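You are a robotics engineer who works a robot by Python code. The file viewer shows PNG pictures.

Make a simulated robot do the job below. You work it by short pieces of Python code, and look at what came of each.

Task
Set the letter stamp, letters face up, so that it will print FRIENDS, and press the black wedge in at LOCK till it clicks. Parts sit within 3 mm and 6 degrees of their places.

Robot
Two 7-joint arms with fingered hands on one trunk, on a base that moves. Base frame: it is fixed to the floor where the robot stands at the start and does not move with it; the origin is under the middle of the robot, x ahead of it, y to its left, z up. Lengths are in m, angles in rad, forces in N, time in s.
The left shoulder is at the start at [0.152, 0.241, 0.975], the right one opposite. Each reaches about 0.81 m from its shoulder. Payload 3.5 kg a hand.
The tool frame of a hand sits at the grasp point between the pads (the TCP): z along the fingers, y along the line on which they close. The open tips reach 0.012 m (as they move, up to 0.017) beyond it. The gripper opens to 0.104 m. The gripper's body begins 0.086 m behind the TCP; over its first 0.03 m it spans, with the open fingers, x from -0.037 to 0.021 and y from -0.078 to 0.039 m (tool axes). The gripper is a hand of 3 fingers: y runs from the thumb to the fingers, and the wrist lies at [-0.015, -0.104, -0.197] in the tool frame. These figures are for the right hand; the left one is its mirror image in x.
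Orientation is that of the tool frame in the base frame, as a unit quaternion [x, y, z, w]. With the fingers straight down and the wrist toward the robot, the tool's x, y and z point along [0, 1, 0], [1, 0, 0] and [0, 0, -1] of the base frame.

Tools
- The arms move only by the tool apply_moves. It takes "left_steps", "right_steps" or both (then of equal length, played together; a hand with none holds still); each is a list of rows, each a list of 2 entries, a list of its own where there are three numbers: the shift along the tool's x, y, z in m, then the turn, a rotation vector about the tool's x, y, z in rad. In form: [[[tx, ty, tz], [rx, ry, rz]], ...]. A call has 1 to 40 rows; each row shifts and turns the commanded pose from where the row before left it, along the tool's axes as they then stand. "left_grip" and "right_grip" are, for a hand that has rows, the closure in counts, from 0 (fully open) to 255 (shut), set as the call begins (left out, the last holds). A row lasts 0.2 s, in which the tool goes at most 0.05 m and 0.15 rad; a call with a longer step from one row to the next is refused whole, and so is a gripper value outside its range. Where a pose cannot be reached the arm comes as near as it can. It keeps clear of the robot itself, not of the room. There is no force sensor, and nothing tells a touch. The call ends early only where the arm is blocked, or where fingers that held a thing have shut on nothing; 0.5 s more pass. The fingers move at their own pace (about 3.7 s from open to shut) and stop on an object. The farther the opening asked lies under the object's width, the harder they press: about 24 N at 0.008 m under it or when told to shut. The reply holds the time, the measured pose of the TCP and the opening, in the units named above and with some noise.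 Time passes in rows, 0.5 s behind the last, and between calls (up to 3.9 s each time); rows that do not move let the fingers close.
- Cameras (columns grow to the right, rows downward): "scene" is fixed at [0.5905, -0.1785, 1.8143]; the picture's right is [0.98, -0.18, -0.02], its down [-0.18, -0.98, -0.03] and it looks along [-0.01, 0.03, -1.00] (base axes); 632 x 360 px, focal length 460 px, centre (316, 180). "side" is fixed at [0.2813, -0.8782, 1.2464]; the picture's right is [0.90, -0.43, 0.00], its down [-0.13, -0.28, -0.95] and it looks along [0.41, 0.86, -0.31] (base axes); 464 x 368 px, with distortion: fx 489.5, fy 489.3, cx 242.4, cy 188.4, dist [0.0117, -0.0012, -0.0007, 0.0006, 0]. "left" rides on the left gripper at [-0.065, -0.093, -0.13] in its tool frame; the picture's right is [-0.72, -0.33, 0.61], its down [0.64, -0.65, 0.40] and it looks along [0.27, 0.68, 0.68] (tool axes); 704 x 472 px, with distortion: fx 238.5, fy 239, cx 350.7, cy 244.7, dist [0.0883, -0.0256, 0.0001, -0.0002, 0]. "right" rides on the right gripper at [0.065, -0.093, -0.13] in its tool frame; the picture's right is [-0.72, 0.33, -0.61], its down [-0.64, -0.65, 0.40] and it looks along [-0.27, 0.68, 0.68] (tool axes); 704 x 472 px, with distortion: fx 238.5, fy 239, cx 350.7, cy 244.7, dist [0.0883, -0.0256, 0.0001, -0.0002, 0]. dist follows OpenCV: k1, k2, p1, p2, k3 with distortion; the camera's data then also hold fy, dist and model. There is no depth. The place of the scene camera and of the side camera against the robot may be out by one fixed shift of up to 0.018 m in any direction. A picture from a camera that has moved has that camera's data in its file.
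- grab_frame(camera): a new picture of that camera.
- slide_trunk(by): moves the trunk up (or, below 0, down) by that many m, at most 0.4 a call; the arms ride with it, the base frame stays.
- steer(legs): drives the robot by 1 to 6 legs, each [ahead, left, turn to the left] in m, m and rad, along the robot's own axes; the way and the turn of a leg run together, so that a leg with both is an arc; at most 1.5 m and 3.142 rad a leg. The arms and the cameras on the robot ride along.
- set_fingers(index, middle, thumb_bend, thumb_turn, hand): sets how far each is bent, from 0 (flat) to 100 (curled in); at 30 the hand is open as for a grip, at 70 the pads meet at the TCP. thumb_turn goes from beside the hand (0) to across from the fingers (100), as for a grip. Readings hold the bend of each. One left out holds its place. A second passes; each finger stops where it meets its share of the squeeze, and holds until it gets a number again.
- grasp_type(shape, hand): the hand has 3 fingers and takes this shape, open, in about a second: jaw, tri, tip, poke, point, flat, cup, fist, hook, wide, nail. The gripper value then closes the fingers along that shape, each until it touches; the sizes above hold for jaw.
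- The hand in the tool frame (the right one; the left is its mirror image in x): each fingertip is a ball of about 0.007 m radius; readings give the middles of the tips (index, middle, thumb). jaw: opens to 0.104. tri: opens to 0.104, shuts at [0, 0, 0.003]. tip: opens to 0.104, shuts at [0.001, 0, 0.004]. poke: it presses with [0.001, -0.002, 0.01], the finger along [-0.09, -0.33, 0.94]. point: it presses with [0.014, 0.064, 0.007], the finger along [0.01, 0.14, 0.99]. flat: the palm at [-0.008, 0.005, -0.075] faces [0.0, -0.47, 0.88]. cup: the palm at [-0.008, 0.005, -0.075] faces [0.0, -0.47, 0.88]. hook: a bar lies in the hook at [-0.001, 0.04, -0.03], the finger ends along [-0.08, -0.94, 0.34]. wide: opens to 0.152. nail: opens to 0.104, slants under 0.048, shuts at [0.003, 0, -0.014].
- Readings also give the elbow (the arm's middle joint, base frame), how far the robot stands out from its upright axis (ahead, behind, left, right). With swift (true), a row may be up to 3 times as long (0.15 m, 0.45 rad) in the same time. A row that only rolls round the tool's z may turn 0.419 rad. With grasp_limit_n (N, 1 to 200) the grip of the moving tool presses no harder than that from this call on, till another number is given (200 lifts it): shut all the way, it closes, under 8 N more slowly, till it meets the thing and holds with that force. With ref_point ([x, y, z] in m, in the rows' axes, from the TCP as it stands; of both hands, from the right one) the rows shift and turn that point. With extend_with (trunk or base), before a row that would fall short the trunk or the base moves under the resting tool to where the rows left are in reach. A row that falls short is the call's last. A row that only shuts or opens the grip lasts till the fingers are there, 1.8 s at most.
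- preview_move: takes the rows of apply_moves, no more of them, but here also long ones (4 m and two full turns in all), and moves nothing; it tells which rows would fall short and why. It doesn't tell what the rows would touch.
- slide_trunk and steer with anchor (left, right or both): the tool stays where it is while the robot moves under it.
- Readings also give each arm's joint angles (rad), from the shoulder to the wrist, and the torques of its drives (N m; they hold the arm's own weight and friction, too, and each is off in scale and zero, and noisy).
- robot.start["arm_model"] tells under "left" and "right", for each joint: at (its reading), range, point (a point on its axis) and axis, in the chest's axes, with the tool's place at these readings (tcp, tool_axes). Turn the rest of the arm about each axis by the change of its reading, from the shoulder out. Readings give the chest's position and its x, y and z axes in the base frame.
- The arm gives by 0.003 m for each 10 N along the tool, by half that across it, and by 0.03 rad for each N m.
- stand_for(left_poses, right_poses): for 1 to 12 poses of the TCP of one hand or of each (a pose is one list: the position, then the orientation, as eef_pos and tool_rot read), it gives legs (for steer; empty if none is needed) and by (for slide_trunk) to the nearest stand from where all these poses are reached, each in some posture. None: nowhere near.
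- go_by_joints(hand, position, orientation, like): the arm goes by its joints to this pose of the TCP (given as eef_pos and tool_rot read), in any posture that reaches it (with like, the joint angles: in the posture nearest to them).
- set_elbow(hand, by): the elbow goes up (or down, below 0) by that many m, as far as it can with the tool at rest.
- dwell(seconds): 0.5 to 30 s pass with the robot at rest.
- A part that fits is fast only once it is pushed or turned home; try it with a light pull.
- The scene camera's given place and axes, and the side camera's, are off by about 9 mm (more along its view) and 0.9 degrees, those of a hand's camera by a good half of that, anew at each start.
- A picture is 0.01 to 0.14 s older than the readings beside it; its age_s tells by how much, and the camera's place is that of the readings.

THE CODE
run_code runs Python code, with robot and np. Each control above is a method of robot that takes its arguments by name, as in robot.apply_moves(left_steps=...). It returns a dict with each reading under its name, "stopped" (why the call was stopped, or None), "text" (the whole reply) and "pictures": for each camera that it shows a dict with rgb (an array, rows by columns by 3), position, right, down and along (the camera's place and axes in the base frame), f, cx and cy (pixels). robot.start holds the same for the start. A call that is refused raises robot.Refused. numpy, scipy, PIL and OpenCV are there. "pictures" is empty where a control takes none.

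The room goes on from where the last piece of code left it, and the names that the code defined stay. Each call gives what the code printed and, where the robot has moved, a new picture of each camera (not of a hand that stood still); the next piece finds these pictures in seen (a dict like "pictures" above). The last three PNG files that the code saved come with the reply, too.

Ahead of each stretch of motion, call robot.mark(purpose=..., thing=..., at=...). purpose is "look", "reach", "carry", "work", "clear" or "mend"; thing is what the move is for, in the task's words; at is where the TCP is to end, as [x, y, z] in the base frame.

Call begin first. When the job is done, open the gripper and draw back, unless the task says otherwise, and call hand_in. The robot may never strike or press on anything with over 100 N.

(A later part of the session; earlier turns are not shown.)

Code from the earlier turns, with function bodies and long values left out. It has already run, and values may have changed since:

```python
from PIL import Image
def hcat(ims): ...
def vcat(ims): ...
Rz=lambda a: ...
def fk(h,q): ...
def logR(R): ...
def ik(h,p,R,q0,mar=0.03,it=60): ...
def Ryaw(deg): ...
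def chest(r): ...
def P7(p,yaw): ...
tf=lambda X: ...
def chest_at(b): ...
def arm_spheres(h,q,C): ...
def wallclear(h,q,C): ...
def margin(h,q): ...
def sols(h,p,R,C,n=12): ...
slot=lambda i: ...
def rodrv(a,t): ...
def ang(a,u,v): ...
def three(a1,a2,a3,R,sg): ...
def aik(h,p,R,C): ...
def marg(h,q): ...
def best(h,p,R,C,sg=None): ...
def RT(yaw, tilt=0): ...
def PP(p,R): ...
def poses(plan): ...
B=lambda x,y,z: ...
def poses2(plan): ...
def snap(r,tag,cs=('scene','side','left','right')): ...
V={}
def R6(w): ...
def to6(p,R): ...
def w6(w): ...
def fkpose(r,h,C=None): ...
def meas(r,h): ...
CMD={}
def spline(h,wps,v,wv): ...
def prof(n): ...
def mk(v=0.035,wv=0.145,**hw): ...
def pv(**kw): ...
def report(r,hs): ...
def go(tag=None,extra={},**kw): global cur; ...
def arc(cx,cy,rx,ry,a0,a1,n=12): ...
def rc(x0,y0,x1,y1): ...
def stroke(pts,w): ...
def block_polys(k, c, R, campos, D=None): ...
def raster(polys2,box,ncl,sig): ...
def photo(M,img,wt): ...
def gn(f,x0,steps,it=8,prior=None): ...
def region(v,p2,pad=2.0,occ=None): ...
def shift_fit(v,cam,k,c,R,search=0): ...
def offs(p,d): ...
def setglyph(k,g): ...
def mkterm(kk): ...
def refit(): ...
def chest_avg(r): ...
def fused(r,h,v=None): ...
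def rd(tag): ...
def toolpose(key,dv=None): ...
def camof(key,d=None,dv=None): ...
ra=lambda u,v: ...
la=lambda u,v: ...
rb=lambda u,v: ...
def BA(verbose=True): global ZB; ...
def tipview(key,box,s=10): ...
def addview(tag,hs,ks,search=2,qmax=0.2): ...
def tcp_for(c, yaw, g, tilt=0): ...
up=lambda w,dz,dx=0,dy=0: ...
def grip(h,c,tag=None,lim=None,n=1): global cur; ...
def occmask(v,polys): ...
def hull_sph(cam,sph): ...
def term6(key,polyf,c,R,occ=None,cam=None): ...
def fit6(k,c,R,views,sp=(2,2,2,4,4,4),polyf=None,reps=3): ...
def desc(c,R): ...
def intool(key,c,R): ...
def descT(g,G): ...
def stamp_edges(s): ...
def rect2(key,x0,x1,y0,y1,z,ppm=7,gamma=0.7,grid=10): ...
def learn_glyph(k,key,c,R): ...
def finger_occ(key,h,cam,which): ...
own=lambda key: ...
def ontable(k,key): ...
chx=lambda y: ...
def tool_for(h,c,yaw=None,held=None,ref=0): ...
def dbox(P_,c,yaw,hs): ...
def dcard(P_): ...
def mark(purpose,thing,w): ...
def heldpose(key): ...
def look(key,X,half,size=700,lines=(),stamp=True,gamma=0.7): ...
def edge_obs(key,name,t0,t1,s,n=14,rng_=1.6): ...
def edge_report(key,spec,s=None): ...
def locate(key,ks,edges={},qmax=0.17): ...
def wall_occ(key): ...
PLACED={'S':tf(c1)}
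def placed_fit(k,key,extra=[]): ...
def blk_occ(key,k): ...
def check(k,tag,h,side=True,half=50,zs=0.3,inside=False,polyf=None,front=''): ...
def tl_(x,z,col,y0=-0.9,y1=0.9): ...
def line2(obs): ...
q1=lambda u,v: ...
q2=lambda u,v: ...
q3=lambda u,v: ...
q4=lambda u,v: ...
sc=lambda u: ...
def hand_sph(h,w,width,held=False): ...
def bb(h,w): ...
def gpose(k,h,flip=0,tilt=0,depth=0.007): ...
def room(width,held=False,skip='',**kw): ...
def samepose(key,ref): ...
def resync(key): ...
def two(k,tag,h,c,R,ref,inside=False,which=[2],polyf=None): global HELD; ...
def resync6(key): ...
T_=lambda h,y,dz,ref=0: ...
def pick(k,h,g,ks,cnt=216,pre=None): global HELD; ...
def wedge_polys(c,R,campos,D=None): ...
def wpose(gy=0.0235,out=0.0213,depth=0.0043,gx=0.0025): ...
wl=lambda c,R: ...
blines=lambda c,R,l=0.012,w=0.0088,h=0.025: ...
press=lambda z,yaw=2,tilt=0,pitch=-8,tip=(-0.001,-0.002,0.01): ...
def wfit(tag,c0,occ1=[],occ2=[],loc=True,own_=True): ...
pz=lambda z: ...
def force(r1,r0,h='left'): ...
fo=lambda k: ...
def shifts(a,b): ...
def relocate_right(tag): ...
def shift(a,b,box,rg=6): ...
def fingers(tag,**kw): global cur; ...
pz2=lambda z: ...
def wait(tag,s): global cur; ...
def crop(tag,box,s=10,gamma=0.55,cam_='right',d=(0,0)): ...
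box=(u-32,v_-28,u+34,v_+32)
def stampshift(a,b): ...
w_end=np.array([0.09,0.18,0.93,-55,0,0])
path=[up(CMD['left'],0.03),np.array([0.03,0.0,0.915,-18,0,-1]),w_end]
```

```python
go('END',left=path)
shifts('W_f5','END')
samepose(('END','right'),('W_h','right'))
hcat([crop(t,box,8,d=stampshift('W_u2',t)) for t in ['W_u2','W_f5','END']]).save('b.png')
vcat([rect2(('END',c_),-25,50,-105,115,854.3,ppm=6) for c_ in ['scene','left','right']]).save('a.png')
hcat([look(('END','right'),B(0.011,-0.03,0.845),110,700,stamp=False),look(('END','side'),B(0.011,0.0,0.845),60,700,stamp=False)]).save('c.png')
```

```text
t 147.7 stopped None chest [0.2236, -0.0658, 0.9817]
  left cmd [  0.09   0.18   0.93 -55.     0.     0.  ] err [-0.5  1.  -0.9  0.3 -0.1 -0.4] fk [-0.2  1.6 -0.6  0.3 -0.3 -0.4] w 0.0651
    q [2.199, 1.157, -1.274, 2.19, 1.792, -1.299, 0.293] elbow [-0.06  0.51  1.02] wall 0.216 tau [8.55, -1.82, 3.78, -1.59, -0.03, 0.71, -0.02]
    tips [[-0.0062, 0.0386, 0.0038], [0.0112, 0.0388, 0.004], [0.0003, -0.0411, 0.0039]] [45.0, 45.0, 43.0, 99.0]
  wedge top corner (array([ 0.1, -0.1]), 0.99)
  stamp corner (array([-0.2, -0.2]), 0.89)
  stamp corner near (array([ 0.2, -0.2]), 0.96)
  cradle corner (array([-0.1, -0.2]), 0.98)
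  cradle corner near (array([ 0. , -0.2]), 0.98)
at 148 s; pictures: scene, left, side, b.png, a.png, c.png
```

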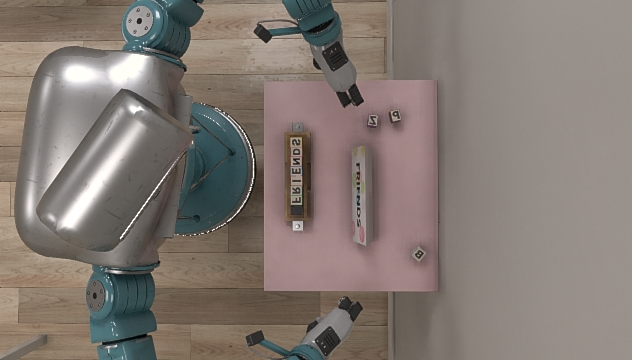

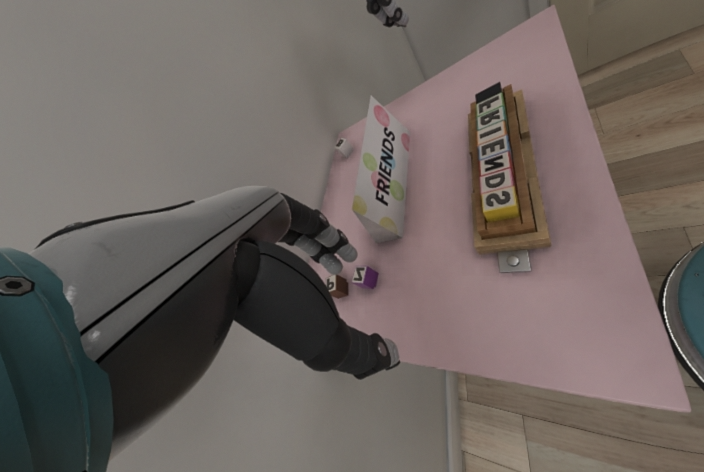

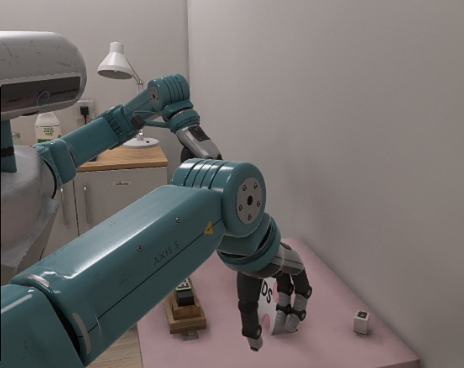

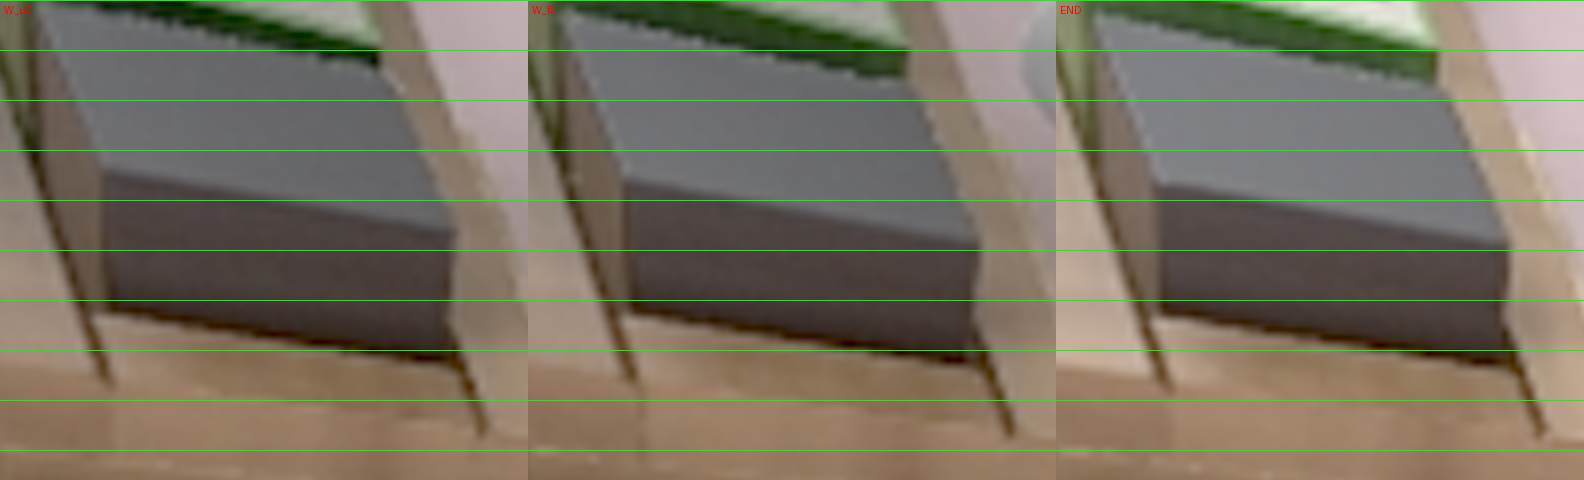

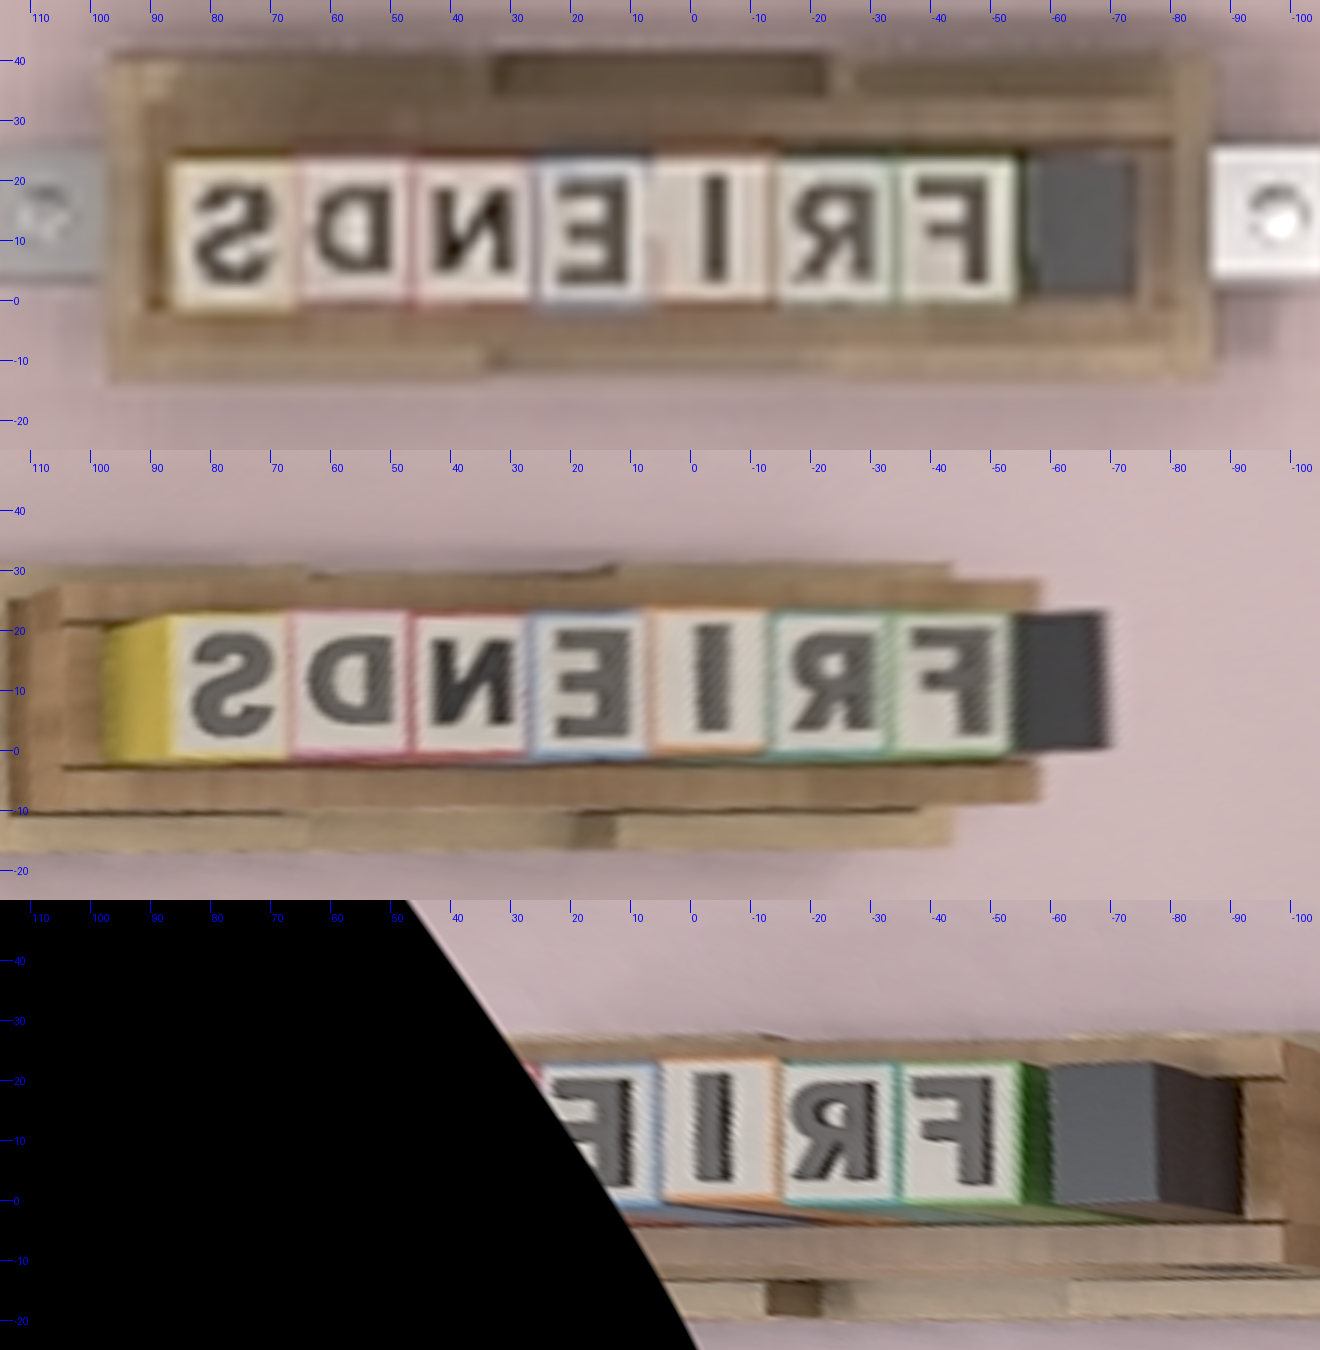

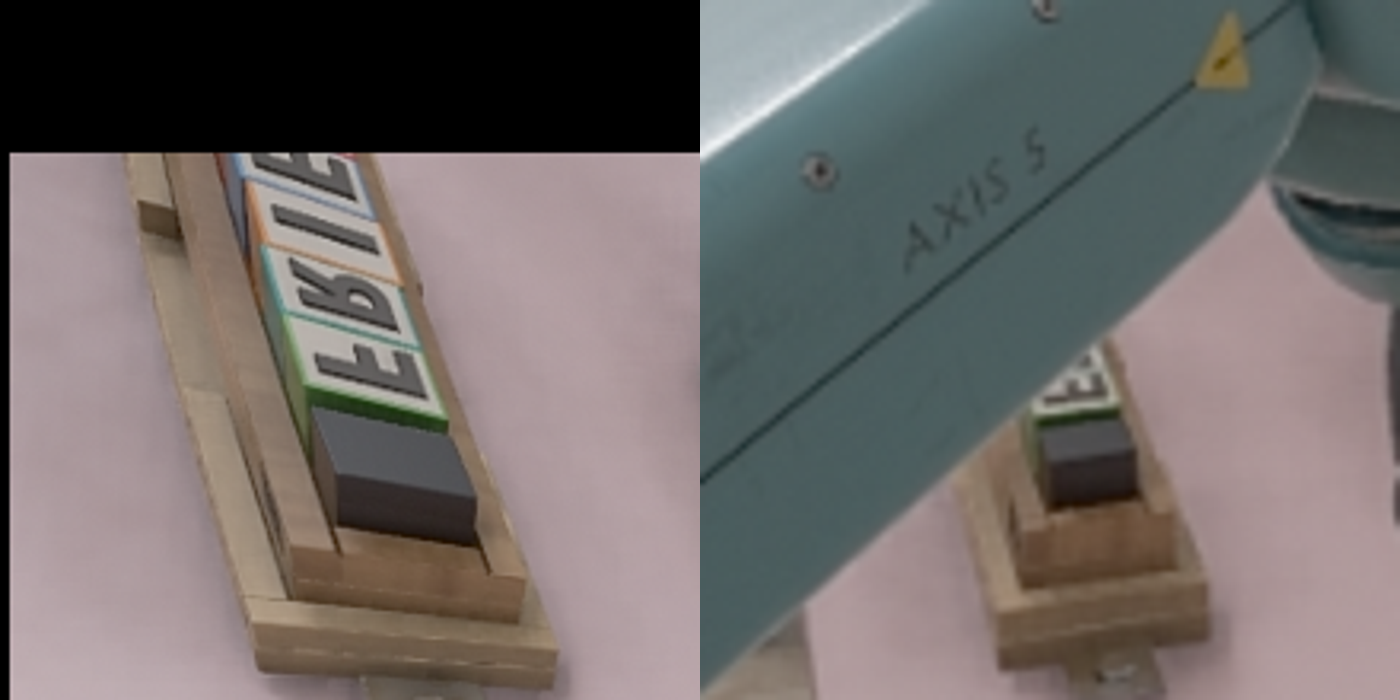

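```python
a0=Image.fromarray(np.asarray(robot.start['pictures']['scene']['rgb']).astype(np.uint8)).crop((255,70,450,300)).resize((585,690),Image.BICUBIC)
a1=Image.fromarray(np.clip(V[('END','scene')]['f32'],0,255).astype(np.uint8)).crop((255,70,450,300)).resize((585,690),Image.BICUBIC)
vcat([hcat([a0,a1]),rect2(('END','scene'),-15,40,-90,105,854.3,ppm=6,grid=1000).transpose(Image.FLIP_LEFT_RIGHT)]).save('a.png')
```

```text
at 148 s; pictures: a.png
```

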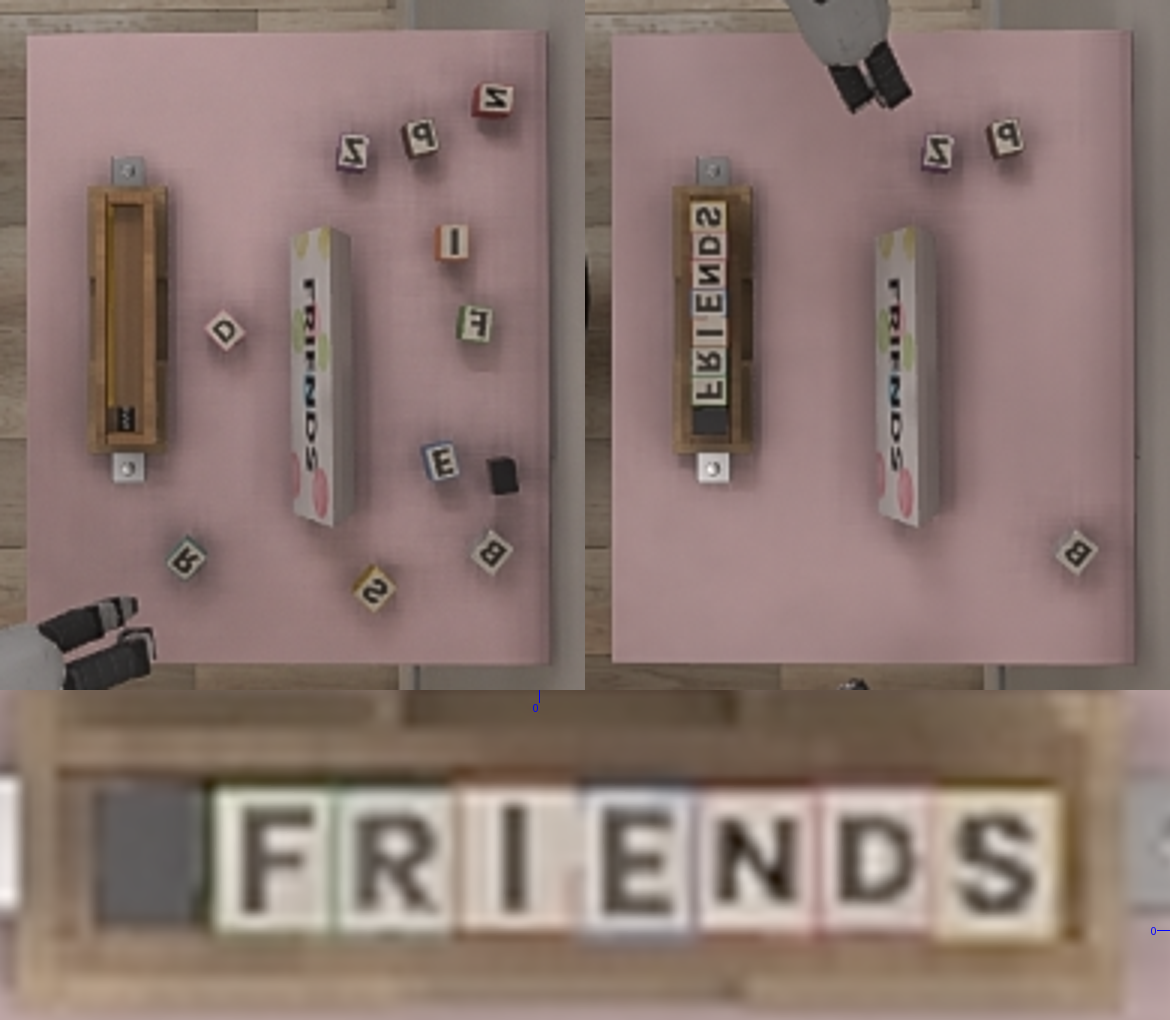

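Request:
hand_in()

```text
Handed in.
```

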